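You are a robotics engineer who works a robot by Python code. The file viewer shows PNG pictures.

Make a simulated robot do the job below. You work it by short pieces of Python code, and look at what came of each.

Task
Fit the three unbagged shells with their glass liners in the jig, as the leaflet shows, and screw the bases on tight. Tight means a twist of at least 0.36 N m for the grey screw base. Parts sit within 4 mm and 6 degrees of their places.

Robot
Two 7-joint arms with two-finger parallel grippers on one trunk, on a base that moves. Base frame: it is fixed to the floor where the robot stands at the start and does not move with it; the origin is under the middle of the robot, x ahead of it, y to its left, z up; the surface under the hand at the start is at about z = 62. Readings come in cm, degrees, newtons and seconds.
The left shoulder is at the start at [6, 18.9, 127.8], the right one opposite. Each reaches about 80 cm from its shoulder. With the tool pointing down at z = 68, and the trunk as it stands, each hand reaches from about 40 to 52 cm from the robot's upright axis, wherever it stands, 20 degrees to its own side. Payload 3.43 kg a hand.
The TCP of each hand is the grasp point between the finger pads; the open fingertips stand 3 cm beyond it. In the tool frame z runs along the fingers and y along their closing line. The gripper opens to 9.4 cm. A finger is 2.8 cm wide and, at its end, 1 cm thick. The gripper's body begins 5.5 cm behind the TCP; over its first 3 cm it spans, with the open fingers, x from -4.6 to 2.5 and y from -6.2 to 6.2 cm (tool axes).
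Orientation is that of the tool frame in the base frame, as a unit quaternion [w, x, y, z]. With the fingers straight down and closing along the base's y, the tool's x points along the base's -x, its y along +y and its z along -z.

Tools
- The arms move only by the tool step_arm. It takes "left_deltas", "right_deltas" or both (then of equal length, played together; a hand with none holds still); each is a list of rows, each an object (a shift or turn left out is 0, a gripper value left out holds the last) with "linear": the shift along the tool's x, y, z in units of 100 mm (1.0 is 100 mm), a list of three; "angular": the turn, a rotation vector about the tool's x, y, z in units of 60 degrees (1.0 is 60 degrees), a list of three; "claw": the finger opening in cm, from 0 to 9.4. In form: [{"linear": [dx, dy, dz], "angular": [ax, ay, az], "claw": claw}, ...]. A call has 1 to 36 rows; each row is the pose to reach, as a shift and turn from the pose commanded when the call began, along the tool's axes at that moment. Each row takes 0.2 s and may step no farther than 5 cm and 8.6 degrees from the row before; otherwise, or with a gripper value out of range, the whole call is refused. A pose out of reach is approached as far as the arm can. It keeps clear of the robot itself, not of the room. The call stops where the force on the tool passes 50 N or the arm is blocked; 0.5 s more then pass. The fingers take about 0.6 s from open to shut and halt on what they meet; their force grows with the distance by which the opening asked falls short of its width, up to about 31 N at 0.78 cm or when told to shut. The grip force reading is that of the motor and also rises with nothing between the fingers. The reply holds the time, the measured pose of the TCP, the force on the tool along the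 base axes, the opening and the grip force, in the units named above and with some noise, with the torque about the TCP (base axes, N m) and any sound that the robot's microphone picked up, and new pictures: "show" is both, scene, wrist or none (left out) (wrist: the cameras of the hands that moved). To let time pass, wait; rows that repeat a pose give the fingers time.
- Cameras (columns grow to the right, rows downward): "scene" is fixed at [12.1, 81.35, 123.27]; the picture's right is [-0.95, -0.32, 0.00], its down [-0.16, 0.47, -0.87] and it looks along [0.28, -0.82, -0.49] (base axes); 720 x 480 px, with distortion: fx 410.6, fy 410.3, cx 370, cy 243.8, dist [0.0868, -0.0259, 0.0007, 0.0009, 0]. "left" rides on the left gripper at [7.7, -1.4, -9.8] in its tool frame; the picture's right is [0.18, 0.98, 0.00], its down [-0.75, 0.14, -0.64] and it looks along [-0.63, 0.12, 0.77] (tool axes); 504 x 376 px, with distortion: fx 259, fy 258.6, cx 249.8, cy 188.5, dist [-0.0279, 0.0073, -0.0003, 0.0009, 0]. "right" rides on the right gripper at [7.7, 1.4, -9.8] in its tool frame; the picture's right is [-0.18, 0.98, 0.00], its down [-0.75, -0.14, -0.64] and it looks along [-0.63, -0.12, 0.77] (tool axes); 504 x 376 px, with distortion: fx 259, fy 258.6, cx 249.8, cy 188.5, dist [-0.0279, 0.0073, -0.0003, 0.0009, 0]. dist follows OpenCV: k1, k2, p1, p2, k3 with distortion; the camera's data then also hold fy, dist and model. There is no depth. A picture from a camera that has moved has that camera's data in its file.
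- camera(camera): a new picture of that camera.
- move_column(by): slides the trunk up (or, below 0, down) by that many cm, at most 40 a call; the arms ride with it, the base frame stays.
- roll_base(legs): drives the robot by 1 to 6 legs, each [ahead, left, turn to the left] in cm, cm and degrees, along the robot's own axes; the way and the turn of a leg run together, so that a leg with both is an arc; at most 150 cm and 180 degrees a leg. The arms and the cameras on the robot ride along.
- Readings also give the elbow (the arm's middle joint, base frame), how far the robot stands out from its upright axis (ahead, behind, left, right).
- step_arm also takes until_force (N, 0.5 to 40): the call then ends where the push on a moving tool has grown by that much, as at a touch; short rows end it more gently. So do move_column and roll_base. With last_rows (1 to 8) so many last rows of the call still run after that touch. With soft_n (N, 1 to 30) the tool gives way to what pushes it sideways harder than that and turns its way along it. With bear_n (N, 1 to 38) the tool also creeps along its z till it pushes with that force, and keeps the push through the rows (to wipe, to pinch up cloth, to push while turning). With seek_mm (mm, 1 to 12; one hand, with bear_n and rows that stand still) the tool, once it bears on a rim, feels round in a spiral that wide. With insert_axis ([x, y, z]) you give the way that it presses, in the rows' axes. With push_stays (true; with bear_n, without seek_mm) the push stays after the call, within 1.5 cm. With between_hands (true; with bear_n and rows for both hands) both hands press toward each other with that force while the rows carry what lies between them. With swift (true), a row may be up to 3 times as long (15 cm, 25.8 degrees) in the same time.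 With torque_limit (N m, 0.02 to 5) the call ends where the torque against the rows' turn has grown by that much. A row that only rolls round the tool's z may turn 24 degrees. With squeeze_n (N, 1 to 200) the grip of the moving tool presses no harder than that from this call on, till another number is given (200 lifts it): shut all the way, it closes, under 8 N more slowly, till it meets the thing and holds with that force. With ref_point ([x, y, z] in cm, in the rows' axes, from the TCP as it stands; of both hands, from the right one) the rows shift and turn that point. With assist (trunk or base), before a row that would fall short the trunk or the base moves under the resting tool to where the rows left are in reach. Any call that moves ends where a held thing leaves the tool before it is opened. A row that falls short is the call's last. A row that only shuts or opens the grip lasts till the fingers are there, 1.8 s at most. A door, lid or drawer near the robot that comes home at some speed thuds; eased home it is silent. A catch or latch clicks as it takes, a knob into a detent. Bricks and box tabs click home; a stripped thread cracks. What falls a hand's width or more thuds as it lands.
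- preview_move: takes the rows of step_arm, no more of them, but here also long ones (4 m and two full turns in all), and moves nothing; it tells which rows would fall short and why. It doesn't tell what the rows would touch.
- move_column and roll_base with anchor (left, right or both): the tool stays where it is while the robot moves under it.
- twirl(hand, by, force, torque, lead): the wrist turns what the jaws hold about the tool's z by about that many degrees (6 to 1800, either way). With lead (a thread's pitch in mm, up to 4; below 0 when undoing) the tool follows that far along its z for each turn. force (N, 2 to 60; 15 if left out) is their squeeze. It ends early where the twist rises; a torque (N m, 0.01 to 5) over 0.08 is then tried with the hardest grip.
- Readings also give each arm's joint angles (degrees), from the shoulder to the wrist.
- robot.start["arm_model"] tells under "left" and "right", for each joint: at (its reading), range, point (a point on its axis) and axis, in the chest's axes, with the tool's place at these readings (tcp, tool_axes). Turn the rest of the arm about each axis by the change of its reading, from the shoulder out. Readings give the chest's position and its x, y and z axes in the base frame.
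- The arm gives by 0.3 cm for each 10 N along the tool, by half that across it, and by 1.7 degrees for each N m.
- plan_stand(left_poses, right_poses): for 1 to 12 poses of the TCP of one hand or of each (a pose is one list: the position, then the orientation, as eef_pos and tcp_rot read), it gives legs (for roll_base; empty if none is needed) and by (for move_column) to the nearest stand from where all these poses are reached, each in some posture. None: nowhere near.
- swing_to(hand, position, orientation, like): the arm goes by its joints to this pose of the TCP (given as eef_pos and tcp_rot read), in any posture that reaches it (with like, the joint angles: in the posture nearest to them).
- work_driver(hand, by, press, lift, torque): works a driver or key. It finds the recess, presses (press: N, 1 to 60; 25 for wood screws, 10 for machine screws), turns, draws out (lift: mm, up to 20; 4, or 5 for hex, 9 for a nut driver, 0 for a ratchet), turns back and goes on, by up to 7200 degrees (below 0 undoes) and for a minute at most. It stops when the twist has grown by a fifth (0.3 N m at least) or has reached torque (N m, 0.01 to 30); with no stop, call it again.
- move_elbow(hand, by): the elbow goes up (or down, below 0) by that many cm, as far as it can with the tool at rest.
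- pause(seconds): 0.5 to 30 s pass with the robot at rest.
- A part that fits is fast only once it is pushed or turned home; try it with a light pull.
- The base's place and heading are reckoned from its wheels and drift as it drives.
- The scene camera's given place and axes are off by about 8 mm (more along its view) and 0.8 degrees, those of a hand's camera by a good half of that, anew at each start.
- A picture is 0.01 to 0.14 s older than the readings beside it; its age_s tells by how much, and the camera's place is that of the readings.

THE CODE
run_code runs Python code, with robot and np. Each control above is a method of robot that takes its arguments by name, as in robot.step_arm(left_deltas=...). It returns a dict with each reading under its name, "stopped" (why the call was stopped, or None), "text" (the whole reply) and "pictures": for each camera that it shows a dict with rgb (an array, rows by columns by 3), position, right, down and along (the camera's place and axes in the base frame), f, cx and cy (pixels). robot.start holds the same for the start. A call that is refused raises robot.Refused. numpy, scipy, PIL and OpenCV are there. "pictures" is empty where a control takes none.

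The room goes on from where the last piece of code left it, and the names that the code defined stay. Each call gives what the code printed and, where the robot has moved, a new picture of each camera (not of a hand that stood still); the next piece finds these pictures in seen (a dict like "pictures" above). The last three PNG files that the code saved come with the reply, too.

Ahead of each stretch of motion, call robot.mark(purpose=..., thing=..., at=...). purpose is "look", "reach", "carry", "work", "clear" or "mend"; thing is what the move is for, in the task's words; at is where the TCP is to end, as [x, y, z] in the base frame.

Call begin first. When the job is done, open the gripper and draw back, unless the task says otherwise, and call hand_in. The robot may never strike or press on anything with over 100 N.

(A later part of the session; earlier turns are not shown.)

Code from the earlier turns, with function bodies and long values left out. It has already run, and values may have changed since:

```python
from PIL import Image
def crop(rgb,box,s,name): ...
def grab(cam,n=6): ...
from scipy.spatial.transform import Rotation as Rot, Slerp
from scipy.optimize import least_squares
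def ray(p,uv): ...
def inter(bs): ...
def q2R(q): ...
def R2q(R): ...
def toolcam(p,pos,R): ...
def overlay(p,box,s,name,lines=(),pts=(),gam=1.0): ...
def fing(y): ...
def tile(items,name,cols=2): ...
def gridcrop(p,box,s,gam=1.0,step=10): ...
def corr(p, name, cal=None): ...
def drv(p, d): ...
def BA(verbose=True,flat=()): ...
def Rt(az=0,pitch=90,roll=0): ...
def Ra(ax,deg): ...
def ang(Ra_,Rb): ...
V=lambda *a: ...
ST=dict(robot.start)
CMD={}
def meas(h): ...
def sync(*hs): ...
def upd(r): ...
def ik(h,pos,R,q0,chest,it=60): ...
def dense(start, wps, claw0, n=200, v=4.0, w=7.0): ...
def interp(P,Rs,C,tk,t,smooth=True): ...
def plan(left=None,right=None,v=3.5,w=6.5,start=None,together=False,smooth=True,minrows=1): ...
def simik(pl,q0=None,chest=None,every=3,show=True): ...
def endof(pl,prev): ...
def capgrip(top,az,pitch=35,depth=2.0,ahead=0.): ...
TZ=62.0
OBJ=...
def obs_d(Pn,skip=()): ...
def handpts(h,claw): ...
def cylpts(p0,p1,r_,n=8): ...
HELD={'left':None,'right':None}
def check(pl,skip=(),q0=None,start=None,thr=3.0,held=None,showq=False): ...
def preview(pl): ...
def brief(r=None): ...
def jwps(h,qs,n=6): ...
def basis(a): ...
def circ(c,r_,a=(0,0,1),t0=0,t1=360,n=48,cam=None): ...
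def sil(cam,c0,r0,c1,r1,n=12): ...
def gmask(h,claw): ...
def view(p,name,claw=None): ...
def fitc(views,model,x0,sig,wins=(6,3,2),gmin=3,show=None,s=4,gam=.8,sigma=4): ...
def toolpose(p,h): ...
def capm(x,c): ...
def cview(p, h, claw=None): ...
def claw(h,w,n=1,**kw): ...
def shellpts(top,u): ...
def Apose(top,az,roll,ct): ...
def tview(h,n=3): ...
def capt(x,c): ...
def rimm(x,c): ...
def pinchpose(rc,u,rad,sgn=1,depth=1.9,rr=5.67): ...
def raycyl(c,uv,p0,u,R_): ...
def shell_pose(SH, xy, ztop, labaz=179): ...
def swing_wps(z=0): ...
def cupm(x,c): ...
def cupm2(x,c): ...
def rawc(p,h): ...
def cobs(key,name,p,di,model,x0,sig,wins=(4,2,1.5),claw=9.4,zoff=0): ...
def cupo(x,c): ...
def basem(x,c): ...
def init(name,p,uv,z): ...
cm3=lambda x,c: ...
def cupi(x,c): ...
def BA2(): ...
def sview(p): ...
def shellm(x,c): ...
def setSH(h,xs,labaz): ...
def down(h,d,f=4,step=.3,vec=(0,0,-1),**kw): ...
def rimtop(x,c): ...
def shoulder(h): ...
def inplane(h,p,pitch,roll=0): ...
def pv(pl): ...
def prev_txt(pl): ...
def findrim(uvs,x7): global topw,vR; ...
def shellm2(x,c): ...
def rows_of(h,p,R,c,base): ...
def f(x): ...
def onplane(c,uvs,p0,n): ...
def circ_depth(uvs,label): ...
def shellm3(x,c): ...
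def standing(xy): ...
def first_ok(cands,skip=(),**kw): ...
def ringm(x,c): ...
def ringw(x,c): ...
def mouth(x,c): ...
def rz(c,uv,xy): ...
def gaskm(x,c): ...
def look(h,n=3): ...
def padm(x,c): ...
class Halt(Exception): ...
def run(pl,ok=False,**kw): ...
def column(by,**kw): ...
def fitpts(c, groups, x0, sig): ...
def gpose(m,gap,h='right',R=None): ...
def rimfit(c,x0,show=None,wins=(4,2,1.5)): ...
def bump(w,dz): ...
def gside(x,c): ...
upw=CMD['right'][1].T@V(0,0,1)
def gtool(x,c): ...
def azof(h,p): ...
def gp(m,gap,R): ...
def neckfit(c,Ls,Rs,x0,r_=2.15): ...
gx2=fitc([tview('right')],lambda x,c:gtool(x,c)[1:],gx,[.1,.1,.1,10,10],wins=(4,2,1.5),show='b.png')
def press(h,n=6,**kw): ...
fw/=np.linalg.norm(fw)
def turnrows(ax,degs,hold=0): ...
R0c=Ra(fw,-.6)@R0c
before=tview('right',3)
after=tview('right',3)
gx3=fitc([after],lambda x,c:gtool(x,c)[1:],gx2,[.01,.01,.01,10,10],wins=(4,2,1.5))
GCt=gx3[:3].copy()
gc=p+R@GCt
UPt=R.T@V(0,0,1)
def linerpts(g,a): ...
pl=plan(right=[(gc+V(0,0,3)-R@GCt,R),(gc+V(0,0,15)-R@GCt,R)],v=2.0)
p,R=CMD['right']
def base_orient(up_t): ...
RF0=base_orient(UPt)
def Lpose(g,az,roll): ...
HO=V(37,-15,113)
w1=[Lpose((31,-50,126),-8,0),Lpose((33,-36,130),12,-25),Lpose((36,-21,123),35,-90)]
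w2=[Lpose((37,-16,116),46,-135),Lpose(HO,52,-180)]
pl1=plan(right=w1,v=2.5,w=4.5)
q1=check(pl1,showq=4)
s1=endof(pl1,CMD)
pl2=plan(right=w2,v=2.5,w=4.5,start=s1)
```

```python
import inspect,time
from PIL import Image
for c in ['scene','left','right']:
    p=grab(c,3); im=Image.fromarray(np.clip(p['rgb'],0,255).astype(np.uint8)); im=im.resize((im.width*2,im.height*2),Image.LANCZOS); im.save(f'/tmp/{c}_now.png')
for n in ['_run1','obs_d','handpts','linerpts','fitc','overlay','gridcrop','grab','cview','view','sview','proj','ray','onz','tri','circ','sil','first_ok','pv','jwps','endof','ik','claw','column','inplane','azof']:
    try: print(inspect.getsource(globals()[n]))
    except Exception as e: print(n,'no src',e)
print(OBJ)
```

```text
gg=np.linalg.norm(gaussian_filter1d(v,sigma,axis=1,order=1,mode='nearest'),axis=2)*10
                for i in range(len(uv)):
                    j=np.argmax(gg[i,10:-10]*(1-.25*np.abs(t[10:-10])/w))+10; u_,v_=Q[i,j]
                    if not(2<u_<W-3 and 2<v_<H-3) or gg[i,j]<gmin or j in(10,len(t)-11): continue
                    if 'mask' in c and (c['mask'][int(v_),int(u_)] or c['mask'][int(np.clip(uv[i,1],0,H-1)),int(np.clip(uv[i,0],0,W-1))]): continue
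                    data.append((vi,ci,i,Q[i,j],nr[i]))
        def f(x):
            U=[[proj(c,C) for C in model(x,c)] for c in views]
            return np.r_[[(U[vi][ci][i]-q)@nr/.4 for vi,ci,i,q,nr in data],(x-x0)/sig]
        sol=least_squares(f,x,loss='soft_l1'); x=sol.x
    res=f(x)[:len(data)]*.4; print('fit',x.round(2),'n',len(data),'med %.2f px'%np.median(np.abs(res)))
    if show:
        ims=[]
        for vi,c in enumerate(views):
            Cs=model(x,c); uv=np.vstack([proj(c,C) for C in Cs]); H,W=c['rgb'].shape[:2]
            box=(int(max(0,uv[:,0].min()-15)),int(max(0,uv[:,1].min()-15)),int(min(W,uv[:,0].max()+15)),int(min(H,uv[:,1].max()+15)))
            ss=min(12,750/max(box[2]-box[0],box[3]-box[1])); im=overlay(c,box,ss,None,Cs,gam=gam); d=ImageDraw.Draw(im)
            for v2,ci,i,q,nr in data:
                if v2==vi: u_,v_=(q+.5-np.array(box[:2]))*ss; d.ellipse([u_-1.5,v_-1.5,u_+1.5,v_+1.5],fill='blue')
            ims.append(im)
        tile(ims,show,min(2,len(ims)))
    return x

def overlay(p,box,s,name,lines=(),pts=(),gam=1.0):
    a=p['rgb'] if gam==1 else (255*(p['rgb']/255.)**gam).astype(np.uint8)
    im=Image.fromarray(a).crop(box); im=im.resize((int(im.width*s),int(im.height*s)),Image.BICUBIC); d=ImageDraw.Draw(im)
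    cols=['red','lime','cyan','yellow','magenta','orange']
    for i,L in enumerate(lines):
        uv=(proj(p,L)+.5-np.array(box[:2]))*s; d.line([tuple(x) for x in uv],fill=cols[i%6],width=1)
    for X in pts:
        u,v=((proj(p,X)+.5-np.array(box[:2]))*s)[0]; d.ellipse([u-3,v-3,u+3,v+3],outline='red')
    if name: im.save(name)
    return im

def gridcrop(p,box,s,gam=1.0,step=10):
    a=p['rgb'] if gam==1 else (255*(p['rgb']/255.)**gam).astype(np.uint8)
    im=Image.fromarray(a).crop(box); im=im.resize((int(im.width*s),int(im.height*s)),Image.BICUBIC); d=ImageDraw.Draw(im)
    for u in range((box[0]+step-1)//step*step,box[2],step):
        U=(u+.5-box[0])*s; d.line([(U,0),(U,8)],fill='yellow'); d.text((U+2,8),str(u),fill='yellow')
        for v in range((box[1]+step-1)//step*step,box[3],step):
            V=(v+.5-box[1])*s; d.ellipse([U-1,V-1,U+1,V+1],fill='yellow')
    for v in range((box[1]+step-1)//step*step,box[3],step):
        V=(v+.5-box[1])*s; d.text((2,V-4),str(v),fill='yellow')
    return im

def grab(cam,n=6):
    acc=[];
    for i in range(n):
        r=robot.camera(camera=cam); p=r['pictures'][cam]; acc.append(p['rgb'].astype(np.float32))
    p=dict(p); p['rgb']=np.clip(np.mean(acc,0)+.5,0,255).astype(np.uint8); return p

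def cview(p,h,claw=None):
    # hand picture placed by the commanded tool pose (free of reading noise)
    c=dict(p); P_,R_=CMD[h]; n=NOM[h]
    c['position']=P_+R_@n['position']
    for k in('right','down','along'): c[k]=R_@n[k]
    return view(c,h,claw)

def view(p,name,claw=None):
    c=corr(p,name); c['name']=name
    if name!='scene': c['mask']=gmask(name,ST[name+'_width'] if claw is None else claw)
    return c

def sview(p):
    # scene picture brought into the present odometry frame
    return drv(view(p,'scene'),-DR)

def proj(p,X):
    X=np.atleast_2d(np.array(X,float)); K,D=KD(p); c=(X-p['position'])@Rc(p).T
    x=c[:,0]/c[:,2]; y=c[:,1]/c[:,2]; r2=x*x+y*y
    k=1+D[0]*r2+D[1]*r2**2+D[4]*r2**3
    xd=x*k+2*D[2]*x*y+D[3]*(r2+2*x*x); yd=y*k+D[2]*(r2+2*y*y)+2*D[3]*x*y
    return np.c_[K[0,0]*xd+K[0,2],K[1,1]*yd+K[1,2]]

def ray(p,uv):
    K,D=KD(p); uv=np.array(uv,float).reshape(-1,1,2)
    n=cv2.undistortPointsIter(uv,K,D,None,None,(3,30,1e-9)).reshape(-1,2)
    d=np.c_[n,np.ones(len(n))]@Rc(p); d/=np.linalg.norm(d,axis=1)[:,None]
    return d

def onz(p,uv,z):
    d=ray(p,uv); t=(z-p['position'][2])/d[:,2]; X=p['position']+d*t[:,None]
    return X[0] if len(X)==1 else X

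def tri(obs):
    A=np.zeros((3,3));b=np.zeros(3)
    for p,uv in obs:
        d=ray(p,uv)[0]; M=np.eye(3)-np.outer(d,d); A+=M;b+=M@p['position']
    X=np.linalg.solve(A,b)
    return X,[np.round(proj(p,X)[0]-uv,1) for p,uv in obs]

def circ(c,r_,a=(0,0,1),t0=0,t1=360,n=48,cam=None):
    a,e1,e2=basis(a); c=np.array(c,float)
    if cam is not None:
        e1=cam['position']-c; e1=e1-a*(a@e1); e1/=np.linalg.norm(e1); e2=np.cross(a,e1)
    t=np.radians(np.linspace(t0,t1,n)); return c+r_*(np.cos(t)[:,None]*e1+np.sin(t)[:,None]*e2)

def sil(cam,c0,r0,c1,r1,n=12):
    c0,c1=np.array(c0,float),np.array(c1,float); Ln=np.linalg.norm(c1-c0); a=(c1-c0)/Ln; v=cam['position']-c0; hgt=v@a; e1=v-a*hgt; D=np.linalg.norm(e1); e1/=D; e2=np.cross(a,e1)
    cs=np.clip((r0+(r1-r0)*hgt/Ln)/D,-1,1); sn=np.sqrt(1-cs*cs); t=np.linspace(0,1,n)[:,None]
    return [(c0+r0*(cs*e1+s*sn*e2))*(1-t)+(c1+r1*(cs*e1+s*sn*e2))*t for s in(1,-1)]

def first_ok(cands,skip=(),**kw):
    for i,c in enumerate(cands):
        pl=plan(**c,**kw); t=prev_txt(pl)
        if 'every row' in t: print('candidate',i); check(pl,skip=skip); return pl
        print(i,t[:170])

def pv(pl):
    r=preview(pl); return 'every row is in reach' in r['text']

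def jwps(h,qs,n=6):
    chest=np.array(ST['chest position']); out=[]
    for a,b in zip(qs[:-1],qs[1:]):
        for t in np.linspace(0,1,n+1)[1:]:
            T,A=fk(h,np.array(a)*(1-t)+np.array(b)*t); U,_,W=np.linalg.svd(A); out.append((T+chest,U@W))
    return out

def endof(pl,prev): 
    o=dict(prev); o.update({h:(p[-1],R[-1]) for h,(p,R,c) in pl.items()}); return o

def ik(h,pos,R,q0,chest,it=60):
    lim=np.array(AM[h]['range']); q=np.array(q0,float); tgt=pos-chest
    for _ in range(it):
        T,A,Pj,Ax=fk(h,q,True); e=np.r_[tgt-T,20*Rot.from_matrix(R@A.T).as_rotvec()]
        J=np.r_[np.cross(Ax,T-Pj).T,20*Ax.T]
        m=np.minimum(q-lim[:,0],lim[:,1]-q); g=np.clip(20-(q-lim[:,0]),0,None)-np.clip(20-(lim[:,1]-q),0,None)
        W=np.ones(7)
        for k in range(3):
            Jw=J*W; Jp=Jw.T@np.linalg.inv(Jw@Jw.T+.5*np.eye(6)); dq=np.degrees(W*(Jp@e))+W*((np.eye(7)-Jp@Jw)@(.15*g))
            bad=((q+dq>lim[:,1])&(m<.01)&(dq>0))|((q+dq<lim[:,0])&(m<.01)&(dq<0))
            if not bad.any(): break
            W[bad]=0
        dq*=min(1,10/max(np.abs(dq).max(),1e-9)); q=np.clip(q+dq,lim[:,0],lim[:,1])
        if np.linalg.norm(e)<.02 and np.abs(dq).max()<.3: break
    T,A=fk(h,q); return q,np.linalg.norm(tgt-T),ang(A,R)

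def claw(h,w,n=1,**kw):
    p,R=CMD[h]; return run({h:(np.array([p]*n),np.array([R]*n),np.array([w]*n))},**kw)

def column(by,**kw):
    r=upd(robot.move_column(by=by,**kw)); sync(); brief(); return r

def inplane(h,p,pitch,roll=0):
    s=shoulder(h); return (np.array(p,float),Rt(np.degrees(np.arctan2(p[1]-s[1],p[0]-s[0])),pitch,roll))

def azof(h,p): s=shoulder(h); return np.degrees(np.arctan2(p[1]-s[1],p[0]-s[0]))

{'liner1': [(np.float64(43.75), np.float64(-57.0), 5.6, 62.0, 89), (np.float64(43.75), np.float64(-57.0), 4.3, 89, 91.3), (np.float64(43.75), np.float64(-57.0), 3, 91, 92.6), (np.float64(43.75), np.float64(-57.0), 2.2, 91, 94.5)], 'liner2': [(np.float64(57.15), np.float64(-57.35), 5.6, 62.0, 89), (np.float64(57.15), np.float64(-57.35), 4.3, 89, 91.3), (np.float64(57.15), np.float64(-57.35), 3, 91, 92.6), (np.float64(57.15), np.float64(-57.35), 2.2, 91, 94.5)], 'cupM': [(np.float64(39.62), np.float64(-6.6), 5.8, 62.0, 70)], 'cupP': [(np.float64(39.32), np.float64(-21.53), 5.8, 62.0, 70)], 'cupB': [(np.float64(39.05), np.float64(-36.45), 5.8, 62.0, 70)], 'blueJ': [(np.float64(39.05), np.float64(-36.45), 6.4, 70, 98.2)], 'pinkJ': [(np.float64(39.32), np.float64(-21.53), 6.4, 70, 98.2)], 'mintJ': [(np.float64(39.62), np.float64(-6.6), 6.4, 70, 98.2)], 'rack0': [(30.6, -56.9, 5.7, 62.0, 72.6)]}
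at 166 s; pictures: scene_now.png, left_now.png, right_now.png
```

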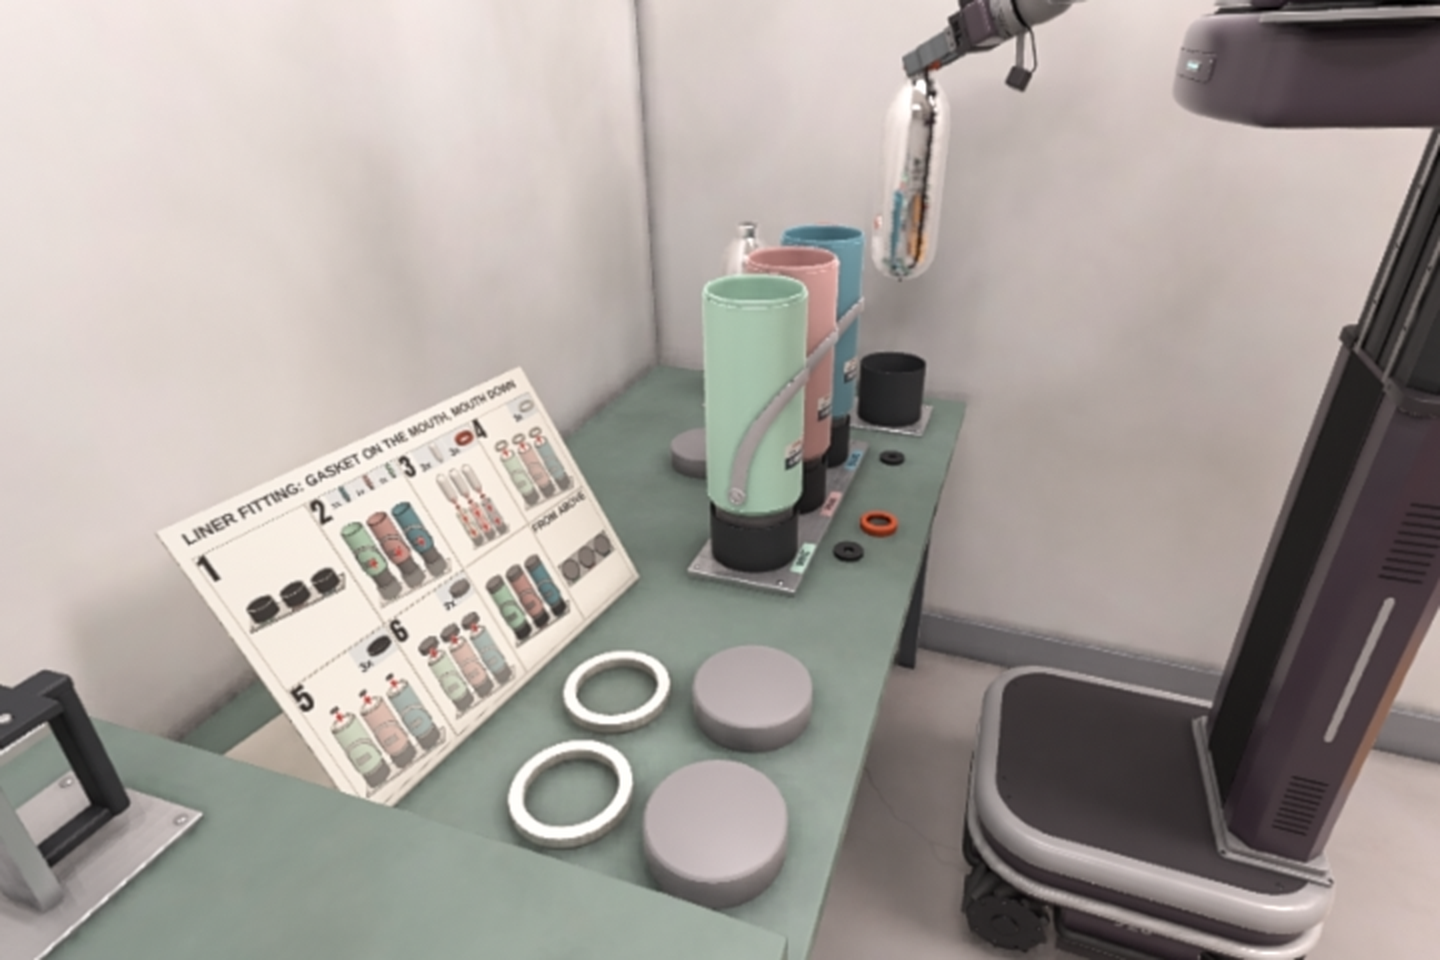

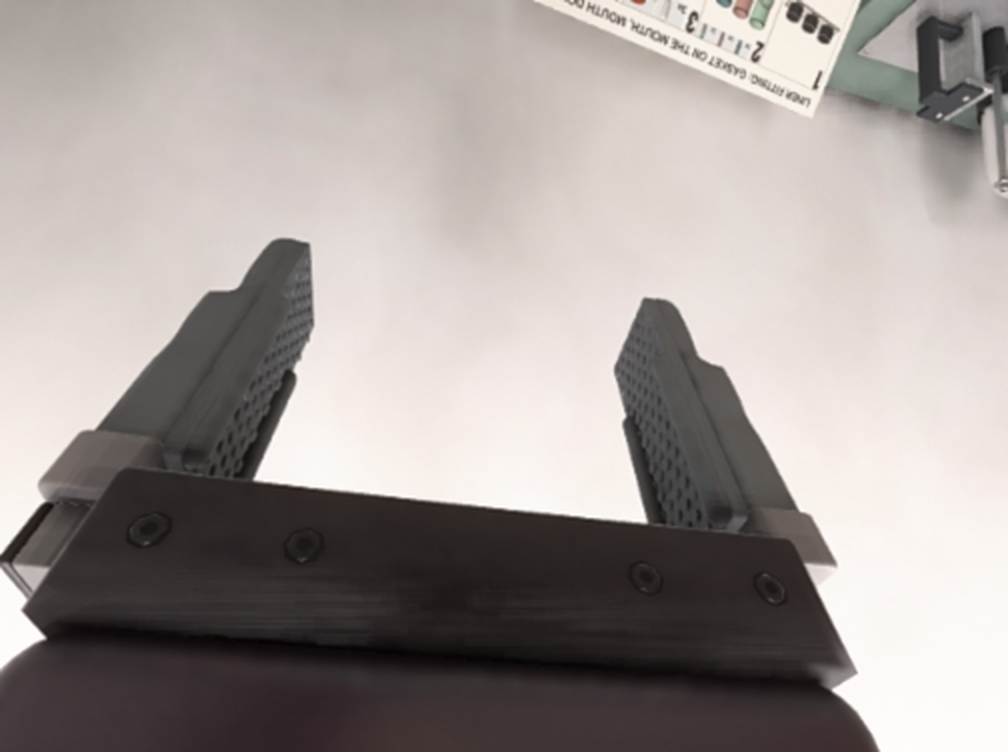

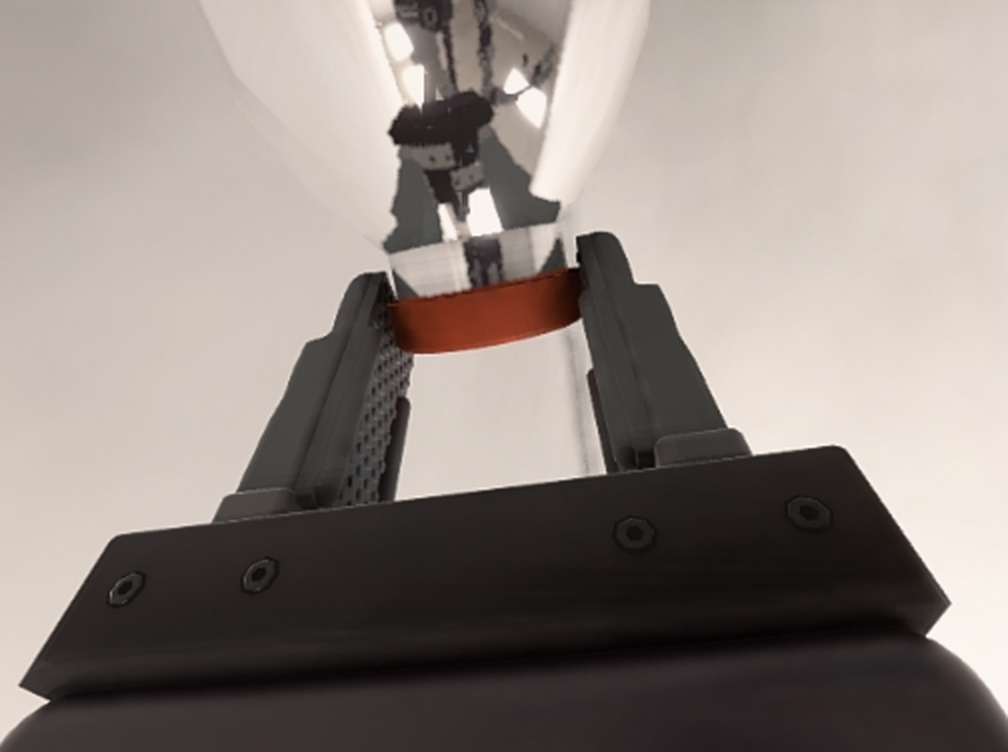

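```python
ps=sview(grab('scene',8))
print('bail top',onplane(ps,(430,150),V(0,-6.6,0),V(0,1,0)) if 'onplane' in globals() else None)
gridcrop(ps,(425,105,480,150),14).save('/tmp/pip.png')
print(shoulder('left'),shoulder('right'),HO,RF0.round(2))
APX=HO+V(0,0,31.2)
PT=V(1.3,0,2.6)
def Ppose(apex,pitch,az=None,back=0,up=0):
    az=azof('left',apex) if az is None else az; R=Rt(az,pitch); a=np.radians(az)
    return (np.array(apex,float)-R@PT-back*V(np.cos(a),np.sin(a),0)+V(0,0,up),R)
pre=Ppose(APX,30,back=6,up=1.5); print(pre[0])
w1=[Lpose((31,-50,126),-8,0),Lpose((33,-36,130),12,-25),Lpose((36,-21,123),35,-90)]
w2=[Lpose((37,-16,116),46,-135),Lpose(HO,52,-180)]
pl1=plan(right=w1,left=[pre+(4.0,)],v=2.5,w=4.5); q1=check(pl1,showq=7); print(prev_txt(pl1)[:300])
e1=endof(pl1,CMD)
pl2=plan(right=w2,v=2.5,w=4.5,start=e1); q2=check(pl2,q0=q1,start=e1,showq=5)
ch=np.array(ST['chest position'])
for pitch in(0,15,30,45):
    q=q1['left']
    for nm,ap in(('ho',APX),('mint hi',V(39.6,-6.6,132)),('mint lo',V(39.6,-6.6,100)),('blue hi',V(39,-36.4,132)),('blue lo',V(39,-36.4,100))):
        q,ep,er=ik('left',*Ppose(ap,pitch),q,ch,100); print(pitch,nm,q.round(0),round(ep,1),round(er,1))
```

```text
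bail top [[28.02 -6.6  97.75]]
[ -9.12  -4.5  133.44] [ -9.12 -42.27 133.5 ] [ 37. -15. 113.] [[-0.43  0.    0.9 ]
 [-0.    1.   -0.  ]
 [-0.9  -0.   -0.43]]
[ 29.59 -13.31 148.13]
left 0 [ 32.  -3. 138.] [  2.   4.  -8. 127.  -1.  17.   1.] 0.0 0.0
right 0 [ 29. -56. 120.] [ 19.  11.  42. 125.   0. -62.   0.] 0.0 0.0
left 7 [ 31.  -6. 141.] [ -2.  -1.  -7. 128.   2.  15.  -2.] 0.0 0.0
right 7 [ 30. -43. 130.] [  0.  -7.  31. 135.   3. -46. -12.] 0.0 0.0
left 14 [ 31.  -9. 143.] [ -6.  -5.  -8. 130.   3.  13.  -3.] 0.0 0.0
right 14 [ 32. -32. 131.] [-24.   0.  27. 130.  28. -49. -49.] 0.0 0.0
left 21 [ 30. -11. 146.] [-10.  -8.  -9. 131.   2.  10.  -2.] 0.0 0.0
right 21 [ 33. -24. 128.] [-36.  15.  31. 121.  33. -67. -75.] 0.0 0.0
left 27 [ 30. -13. 148.] [-13.  -9. -10. 131.  -1.   8.   1.] 0.0 0.0
right 27 [ 34. -21. 123.] [-38.  31.  37. 110.  28. -88. -91.] 0.0 0.0
rows 28 ikerr {'left': [0.0, 0.0], 'right': [0.0, 0.0]} near {}
every row is in reach
right 0 [ 34. -21. 123.] [-38.  32.  37. 109.  28. -89. -92.] 0.0 0.0
right 5 [ 35. -18. 118.] [ -36.   47.   39.   95.   19. -102. -111.] 0.0 0.0
right 10 [ 35. -17. 115.] [ -32.   58.   41.   82.    4. -108. -132.] 0.0 0.0
right 15 [ 36. -16. 113.] [ -25.   62.   49.   65.  -13. -108. -153.] 0.0 0.0
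right 20 [ 36. -16. 112.] [ -19.   61.   76.   22.  -29.  -97. -167.] 0.0 0.0
right 21 [ 36. -16. 112.] [ -19.   62.   76.   21.  -30.  -97. -168.] 0.0 0.0
rows 22 ikerr {'right': [0.0, 0.0]} near {}
0 ho [-13.  -1.   8. 136.   0. -52.  -0.] 0.0 0.0
0 mint hi [ -2.  16.  21. 131.   0. -79.  -0.] 0.0 0.0
0 mint lo [  -2.   76.   35.   84.   -0. -104.   -0.] 0.0 0.0
0 blue hi [-34.  26.  18. 112.   0. -66.  -0.] 0.0 0.0
0 blue lo [-34.  82.  24.  72.  -0. -88.  -0.] 0.0 0.0
15 ho [-13.  -1.  -3. 133.   0. -23.  -0.] 0.0 0.0
15 mint hi [ -2.  11.  12. 133.   0. -50.  -0.] 0.0 0.0
15 mint lo [ -2.  67.  30.  97.  -0. -89.  -0.] 0.0 0.0
15 blue hi [-34.  24.   8. 114.   0. -41.  -0.] 0.0 0.0
15 blue lo [-34.  73.  20.  85.  -0. -72.  -0.] 0.0 0.0
30 ho [-13.   2.  -8. 122.  -1.   4.   1.] 0.0 0.0
30 mint hi [ -3.  11.   2. 129.   0. -22.  -0.] 0.0 0.0
30 mint lo [ -2.  60.  23. 106.  -0. -68.  -0.] 0.0 0.0
30 blue hi [-34.  25.  -1. 110.   0. -14.  -0.] 0.0 0.0
30 blue lo [-34.  67.  13.  91.   0. -51.  -0.] 0.0 0.0
45 ho [-13.   7.  -9. 107.  -0.  30.   0.] 0.0 0.0
45 mint hi [ -3.  12.   0. 117.  -1.   6.   1.] 0.0 0.0
45 mint lo [ -2.  53.  21. 104.   0. -43.  -0.] 0.0 0.0
45 blue hi [-34.  31.  -9.  99.  -0.  14.   0.] 0.0 0.0
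45 blue lo [-34.  66.   6.  91.   0. -27.  -0.] 0.0 0.0
at 166 s; pictures: scene, pip.png
```

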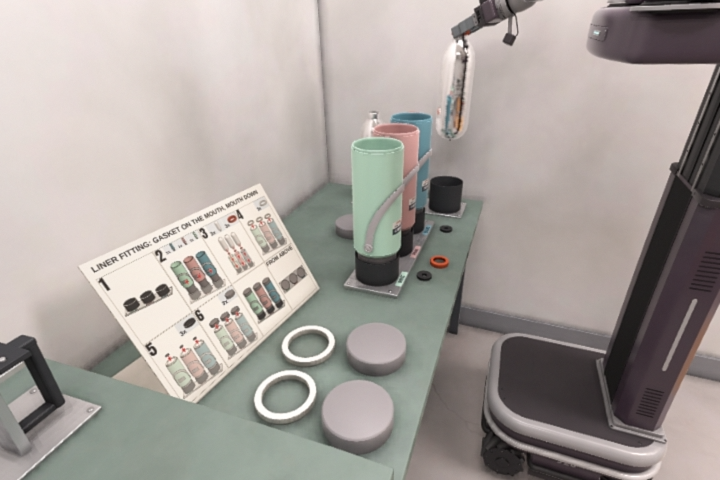

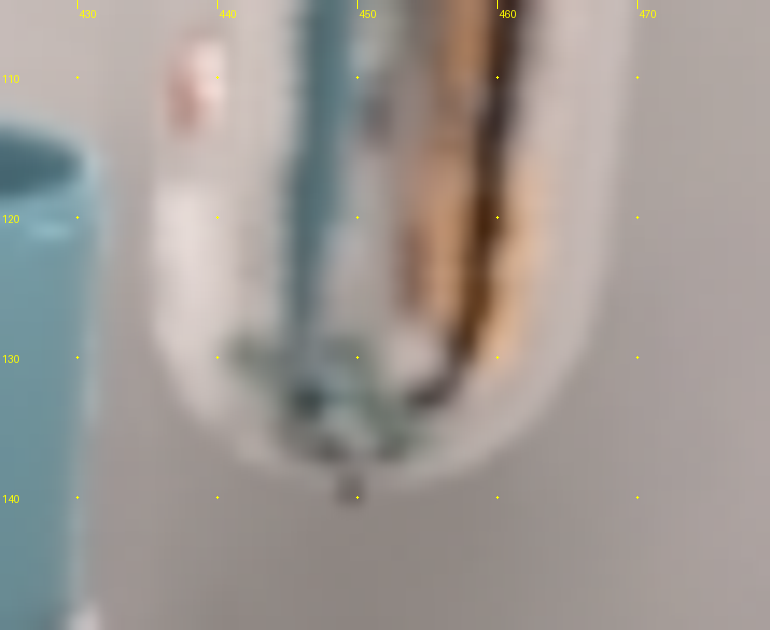

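```python
pre=Ppose(APX,35,back=6,up=1.0)
pl1=plan(right=w1,left=[pre+(4.0,)],v=2.5,w=4.5); e1=endof(pl1,CMD)
pl2=plan(right=w2,v=2.5,w=4.5,start=e1)
# coarse preview of the whole turn
both={'right':tuple(np.concatenate([pl1['right'][k][1::2],pl2['right'][k][1::2]]) for k in range(3))}
t=prev_txt(both); print(t[:300])
if 'every row' in t:
    robot.mark(purpose='carry',thing='glass liner with gasket',at=[float(x) for x in pl2['right'][0][-1]])
    r=run(pl1)
    pl2=plan(right=w2,v=2.5,w=4.5)
    r=run(pl2)
    print(r['text'])
```

```text
every row is in reach
t 173.5 stopped None
  left [ 29.74 -13.25 147.87] dcmd [-0.06  0.11  0.11] 0.2deg F [-0.4, -0.3, -0.7] T [0.03, 0.01, 0.0] w 4.05 0.1 q [-12, -7, -12, 129, 2, 15, -2]
  right [ 33.74 -21.01 123.2 ] dcmd [-0.2   0.04  0.19] 0.6deg F [0.3, 0.7, -4.1] T [0.59, 0.53, 0.02] w 4.95 31.0 q [-38, 31, 37, 110, 29, -87, -91]
  > left joints allow a turn about the tool's z of: [170.0, -170.0]
  > right joints allow a turn about the tool's z of: [270.0, -80.0]
  > stops so far: 1
t 178.8 stopped None
  left [ 29.72 -13.25 147.87] dcmd [-0.02  0.    0.  ] 0.1deg F [0.4, 0.7, -0.6] T [0.01, -0.02, 0.04] w 4.05 0.1 q [-12, -7, -12, 129, 2, 15, -2]
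  right [ 36.1  -16.37 111.91] dcmd [ 0.16 -0.03  0.05] 1.0deg F [0.1, 0.0, -4.6] T [-0.03, 0.07, 0.01] w 4.95 30.9 q [-19, 64, 61, 40, -31, -103, -173]
  > right joints allow a turn about the tool's z of: [350.0, 0.0]
  > stops so far: 1
clock: 178.8
left_eef_pos: [29.72, -13.25, 147.87]
left_tcp_rot: [0.459, 0.1, 0.881, -0.054]
left_wrist_force: [0.4, 0.7, -0.6]
left_torque: [0.01, -0.02, 0.04]
left_width: 4.05
left_grasp_force: 0.1
left_joint angles: [-12.1, -7.1, -12.1, 128.7, 2.2, 15.2, -2.4]
left_elbow: [-12.76, -3.82, 165.3]
right_eef_pos: [36.1, -16.37, 111.91]
right_tcp_rot: [-0.365, 0.478, 0.242, 0.761]
right_wrist_force: [0.1, 0.0, -4.6]
right_torque: [-0.03, 0.07, 0.01]
right_width: 4.95
right_grasp_force: 30.9
right_joint angles: [-18.6, 64.1, 60.9, 40.0, -31.2, -102.6, -172.7]
right_elbow: [14.78, -34.57, 128.55]
right joints allow a turn about the tool's z of: [350.0, 0.0]
trunk travel left (down, up): [-90.8, 8.2]
robot x, y, heading: [-14.94, -23.3, -0.2]
stands out: [56.0, 26.2, 26.7, 27.1]
chest position: [-15.02, -23.53, 133.5]
chest axes: [[1.0, -0.0031, -0.0017], [0.0031, 1.0, -0.0005], [0.0017, 0.0005, 1.0]]
stops so far: 1
at 179 s; pictures: scene, right, left
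```

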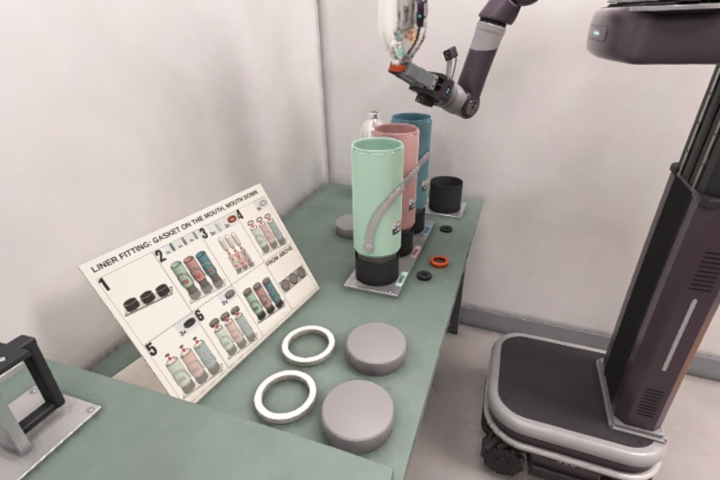

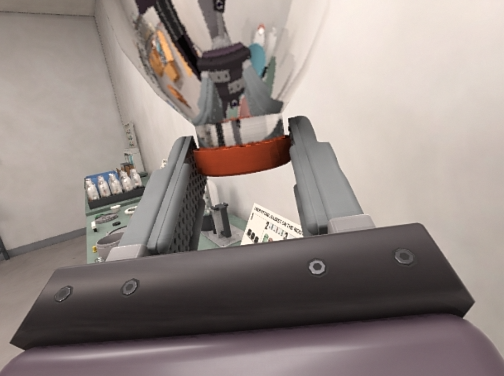

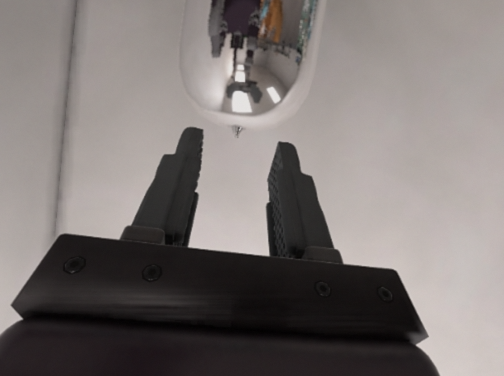

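```python
L1=look('left',8)
gridcrop(L1,(170,60,330,160),7,gam=0.8).save('/tmp/a.png')
gridcrop(L1,(222,115,256,145),26,gam=0.8,step=5).save('/tmp/b.png')
print(L1['position'], robot.camera(camera='left')['text'][:50])
```

```text
[ 17.18 -11.22 146.77] taken
at 179 s; pictures: a.png, b.png
```

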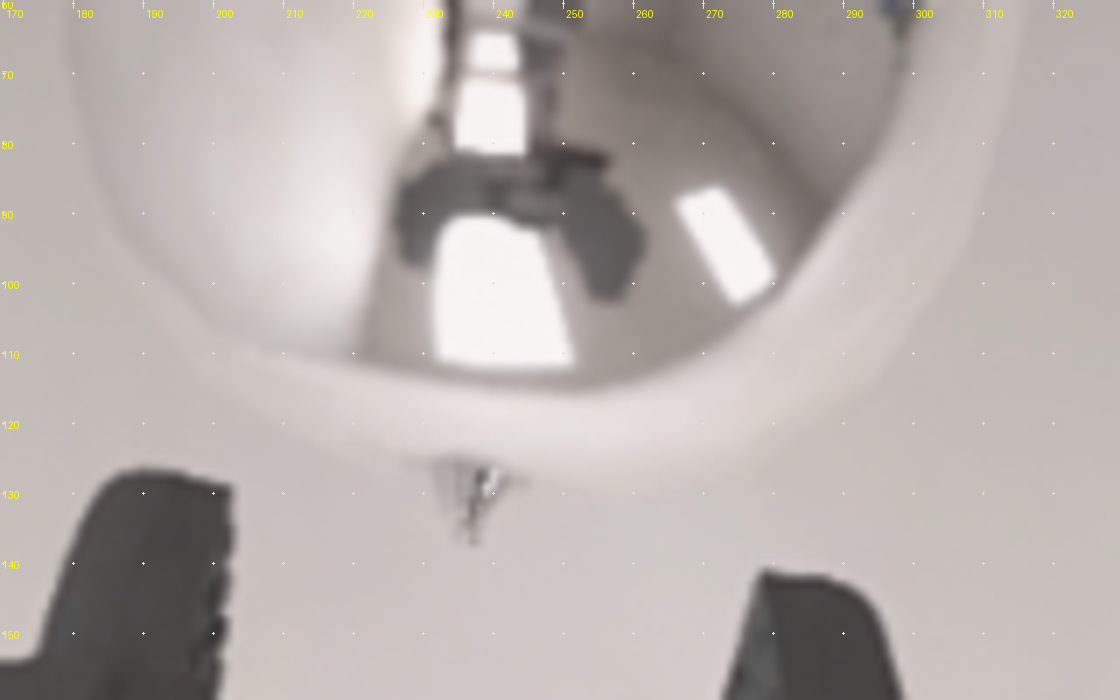

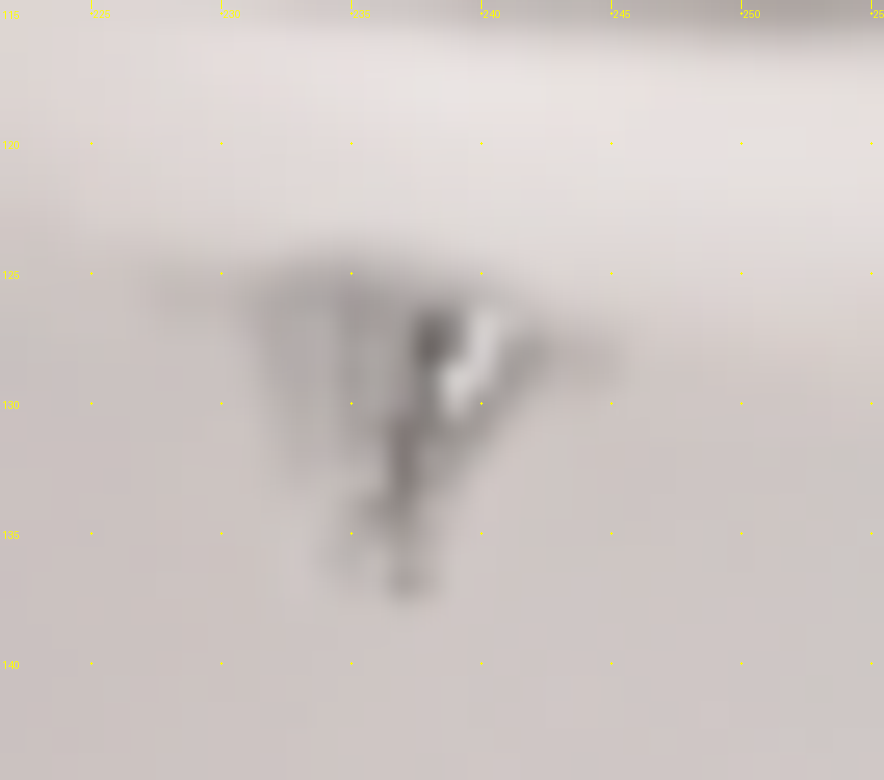

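```python
L1=look('left',24)
def stretch(p,lo,hi):
    c=dict(p); c['rgb']=np.clip((p['rgb'].astype(float)-lo)/(hi-lo)*255,0,255).astype(np.uint8); return c
print(L1['rgb'][100,170],L1['rgb'][120,240],L1['rgb'][135,260],L1['rgb'][30,175],L1['rgb'][30,335])
gridcrop(stretch(L1,150,215),(165,0,340,150),6.5).save('/tmp/a.png')
R1=look('right',12)
gridcrop(stretch(R1,150,235),(100,0,380,200),4).save('/tmp/b.png')
S1=sview(grab('scene',12)); gridcrop(S1,(360,0,470,110),8).save('/tmp/c.png')
```

```text
[179 171 166] [224 216 214] [195 188 185] [158 151 147] [159 152 147]
at 179 s; pictures: a.png, b.png, c.png
```

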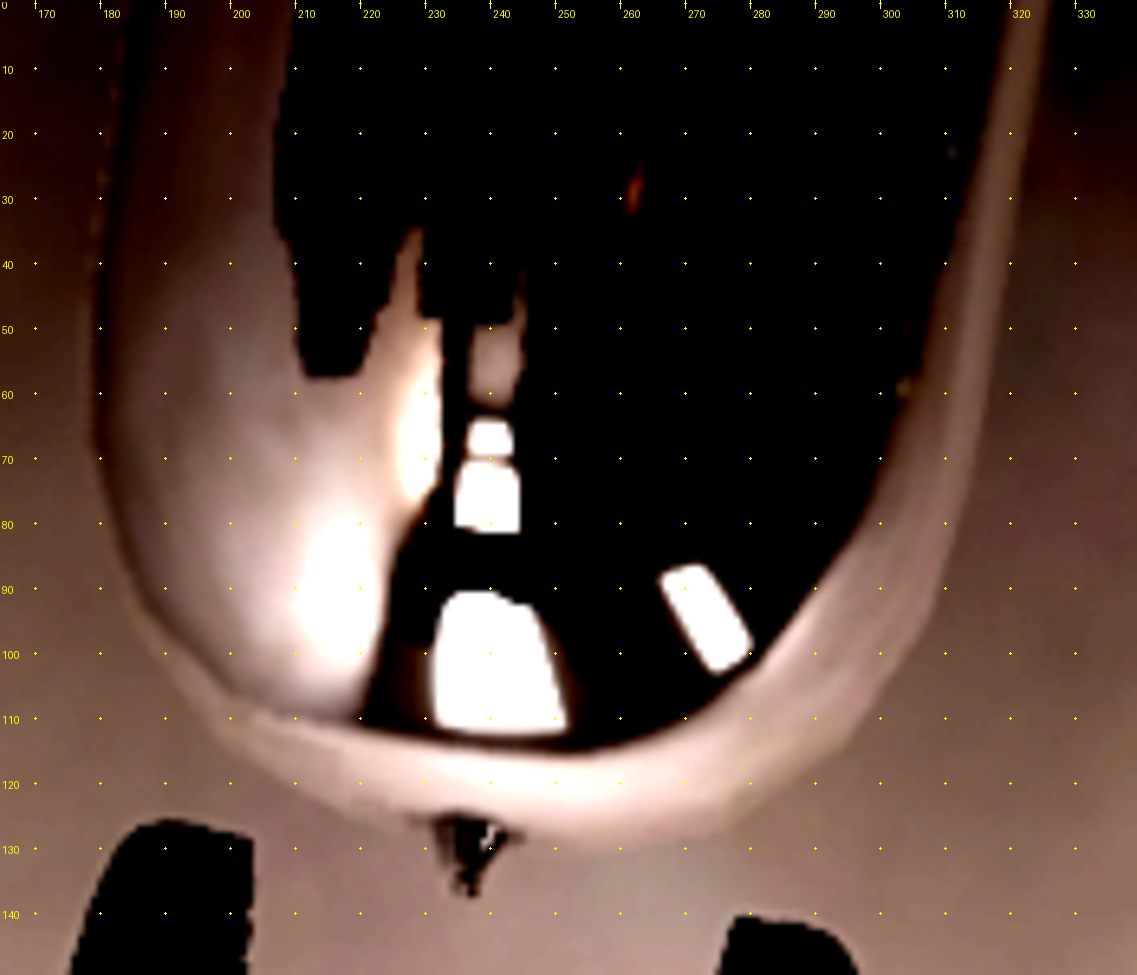

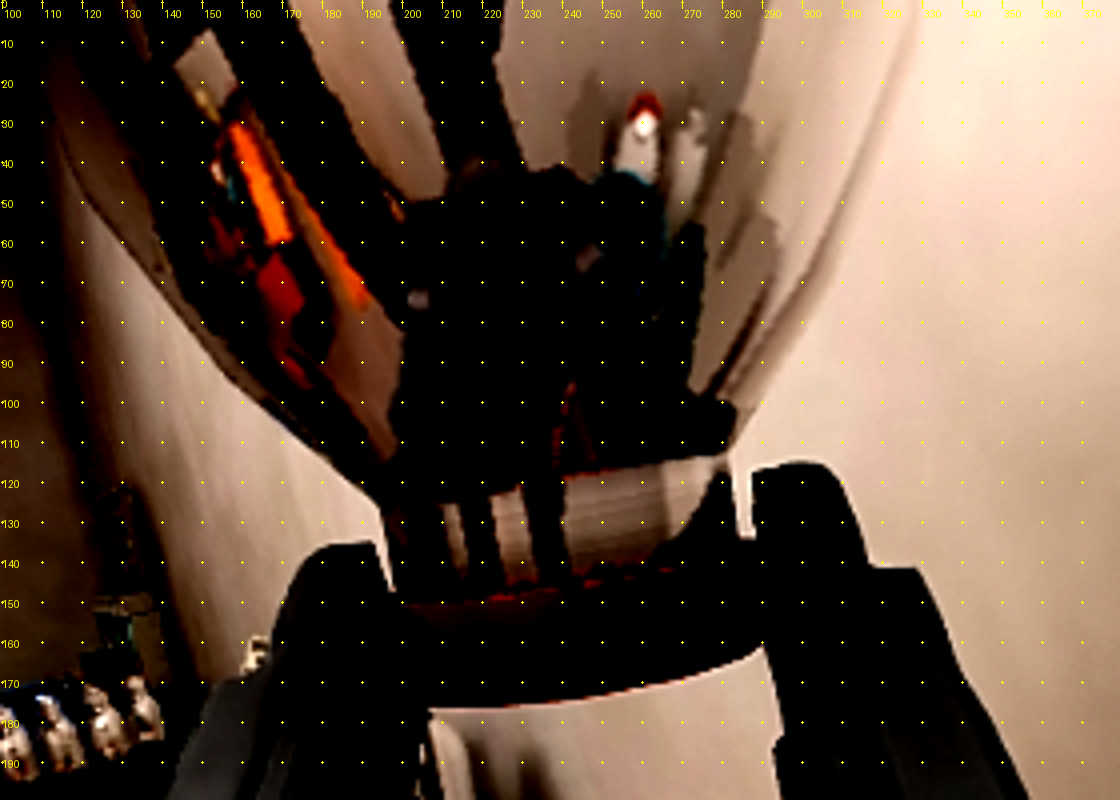

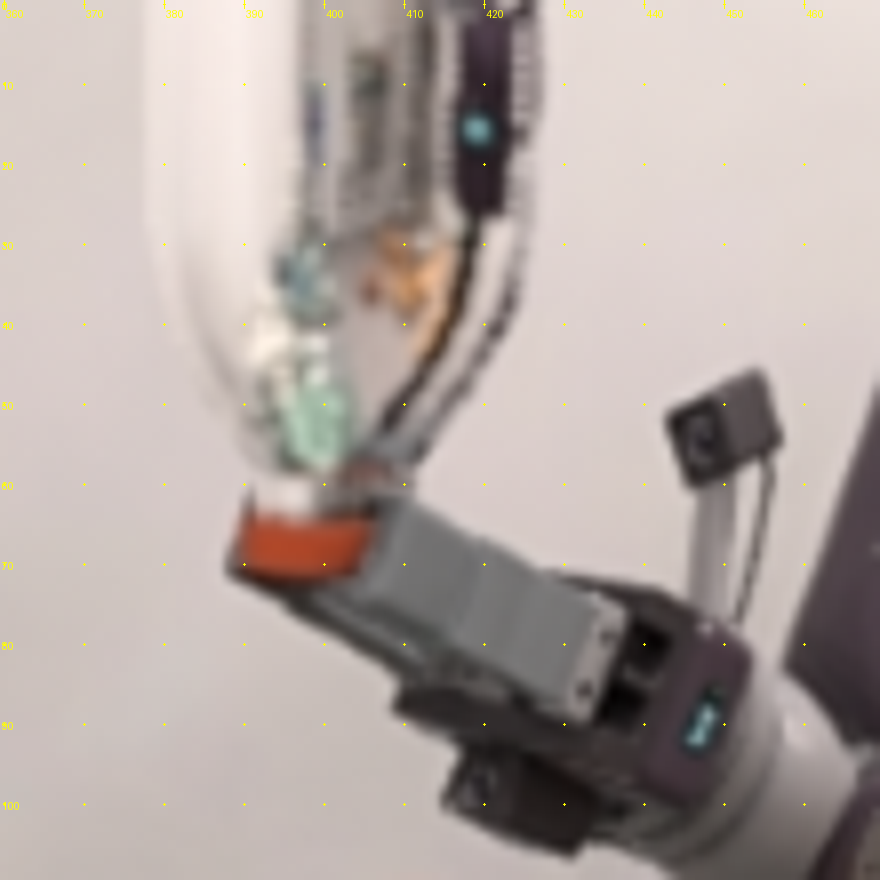

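```python
g=L1['rgb'].astype(float).mean(2)
for v in(5,20,40,55):
    print(v,np.round(g[v,176:188]).astype(int),np.round(g[v,314:330]).astype(int))
Pm,Rm=meas('right') if True else None
G0=Pm+Rm@GCt; print('gasket',G0,'up',-(Rm@UPt))
def dline(c,uv,P0,a):
    d=ray(c,uv)[0]; n=np.cross(d,a); n/=np.linalg.norm(n); 
    A=np.c_[d,-a]; t=np.linalg.lstsq(A,P0-c['position'],rcond=None)[0]
    return (P0-c['position'])@n,t[1]
E=[(182.5,5),(180.6,20),(179.2,40),(178.8,55),(325.2,5),(323,20),(320,40),(317.9,55)]
def f(x):
    top=V(x[0],x[1],144); a=top-G0; a/=np.linalg.norm(a)
    return [abs(dline(L1,e,G0,a)[0])-5.38 for e in E]
s=least_squares(f,[37,-15]); print(s.x,np.round(s.fun,2))
top=V(*s.x,144); a=top-G0; a/=np.linalg.norm(a); print('axis',a)
for e in[(179,65),(181.5,80),(186,93),(199,112),(218,123),(230,125),(237,125.5),(236.5,137.5),(231,126),(243,128),(260,130),(276,127),(294,114),(308,93),(312.5,80),(315.5,68)]:
    rr,hh=dline(L1,e,G0,a); print(e,round(rr,2),round(hh,2),(G0+a*hh).round(2))
```

```text
5 [147 147 147 147 147 147 147 148 146 140 141 143] [111 103 112 131 144 153 159 163 164 163 162 156 148 144 143 143]
20 [151 151 150 150 150 154 151 145 144 147 149 150] [136 146 155 161 165 166 165 164 162 155 152 152 151 150 150 149]
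40 [154 154 156 156 152 148 149 152 153 154 154 154] [165 170 170 168 166 164 158 157 157 157 157 157 157 157 157 157]
55 [160 163 161 153 148 150 152 155 157 159 161 162] [174 172 170 165 160 160 160 159 159 159 159 159 160 161 161 161]
gasket [ 37.15 -15.02 113.05] up [-0.01  0.01  1.  ]
[ 38.57 -15.22] [ 0.05  0.06 -0.   -0.1  -0.05 -0.02  0.01  0.04]
axis [ 0.05 -0.01  1.  ]
(179, 65) -5.18 26.82 [ 38.38 -15.19 139.84]
(181.5, 80) -4.87 27.84 [ 38.42 -15.2  140.86]
(186, 93) -4.43 28.7 [ 38.46 -15.2  141.72]
(199, 112) -3.27 29.92 [ 38.52 -15.21 142.93]
(218, 123) -1.66 30.5 [ 38.55 -15.21 143.51]
(230, 125) -0.67 30.49 [ 38.55 -15.21 143.51]
(237, 125.5) -0.09 30.44 [ 38.54 -15.21 143.46]
(236.5, 137.5) 0.01 31.42 [ 38.59 -15.22 144.43]
(231, 126) -0.58 30.56 [ 38.55 -15.22 143.57]
(243, 128) 0.42 30.57 [ 38.55 -15.22 143.58]
(260, 130) 1.84 30.53 [ 38.55 -15.21 143.54]
(276, 127) 3.1 30.11 [ 38.53 -15.21 143.13]
(294, 114) 4.36 28.94 [ 38.47 -15.2  141.95]
(308, 93) 5.17 27.24 [ 38.4  -15.19 140.26]
(312.5, 80) 5.34 26.25 [ 38.35 -15.19 139.26]
(315.5, 68) 5.41 25.34 [ 38.31 -15.18 138.36]
at 179 s; pictures: none, as the robot has not moved
```

```python
T1=tview('left',6)
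d1,d2=ray(T1,[(203,128.5),(278,140.5)]); C=T1['position']
def ff(x): 
    A,B=C+d1*x[0],C+d2*x[1]; return [B[1]-A[1]-4.05,A[0]-B[0],A[2]-B[2]]
s=least_squares(ff,[13,13]); print('corners',(C+d1*s.x[0]).round(2),(C+d2*s.x[1]).round(2))
Pr,Rr=CMD['right']; G0c=Pr+Rr@GCt
rv=np.cross(a,V(0,0,1)); dR=Rot.from_rotvec(rv).as_matrix()
Rn=dR@Rr; tgtR=(G0c-Rn@GCt,Rn)
APX=G0+V(0,0,30.52); print(APX)
PT=V(1.4,0,2.9)
near=Ppose(APX,36,back=1.5,up=0.35)
pl=plan(right=[tgtR],left=[near+(2.6,)],v=1.5,w=2,minrows=5); check(pl); print(prev_txt(pl)[:300])
```

```text
corners [ 1.56 -2.06  2.64] [1.57 1.99 2.65]
[ 37.15 -15.02 143.57]
rows 5 ikerr {'left': [0.0, 0.0], 'right': [0.0, 0.0]} near {('Lhand', 'Rheld'): (0.8, 2)}
every row is in reach
at 179 s; pictures: scene
```

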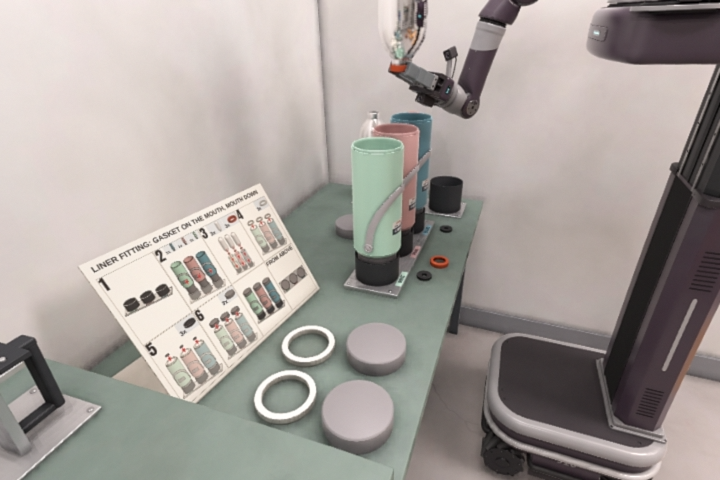

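```python
robot.mark(purpose='reach',thing='glass liner (take it over at its dome)',at=[float(x) for x in near[0]])
r=run(pl)
L2=look('left',24)
gridcrop(stretch(L2,150,215),(140,0,360,170),5.5).save('/tmp/a.png')
gridcrop(L2,(205,105,280,165),14,step=5).save('/tmp/b.png')
```

```text
t 180.5 stopped None
  left [ 34.12 -14.24 146.92] dcmd [-0.08  0.1   0.17] 0.3deg F [-0.1, -0.7, -0.1] T [-0.01, 0.01, 0.01] w 2.67 0.1 q [-13, 1, -11, 121, -1, 15, 1]
  right [ 36.11 -16.34 111.78] dcmd [-0.04  0.04 -0.09] 0.5deg F [-0.3, -0.3, -4.3] T [-0.05, 0.03, 0.02] w 4.95 30.8 q [-18, 65, 66, 30, -32, -101, -172]
  > left joints allow a turn about the tool's z of: [170.0, -170.0]
  > right joints allow a turn about the tool's z of: [350.0, 0.0]
  > stops so far: 1
at 181 s; pictures: scene, right, left, a.png, b.png
```

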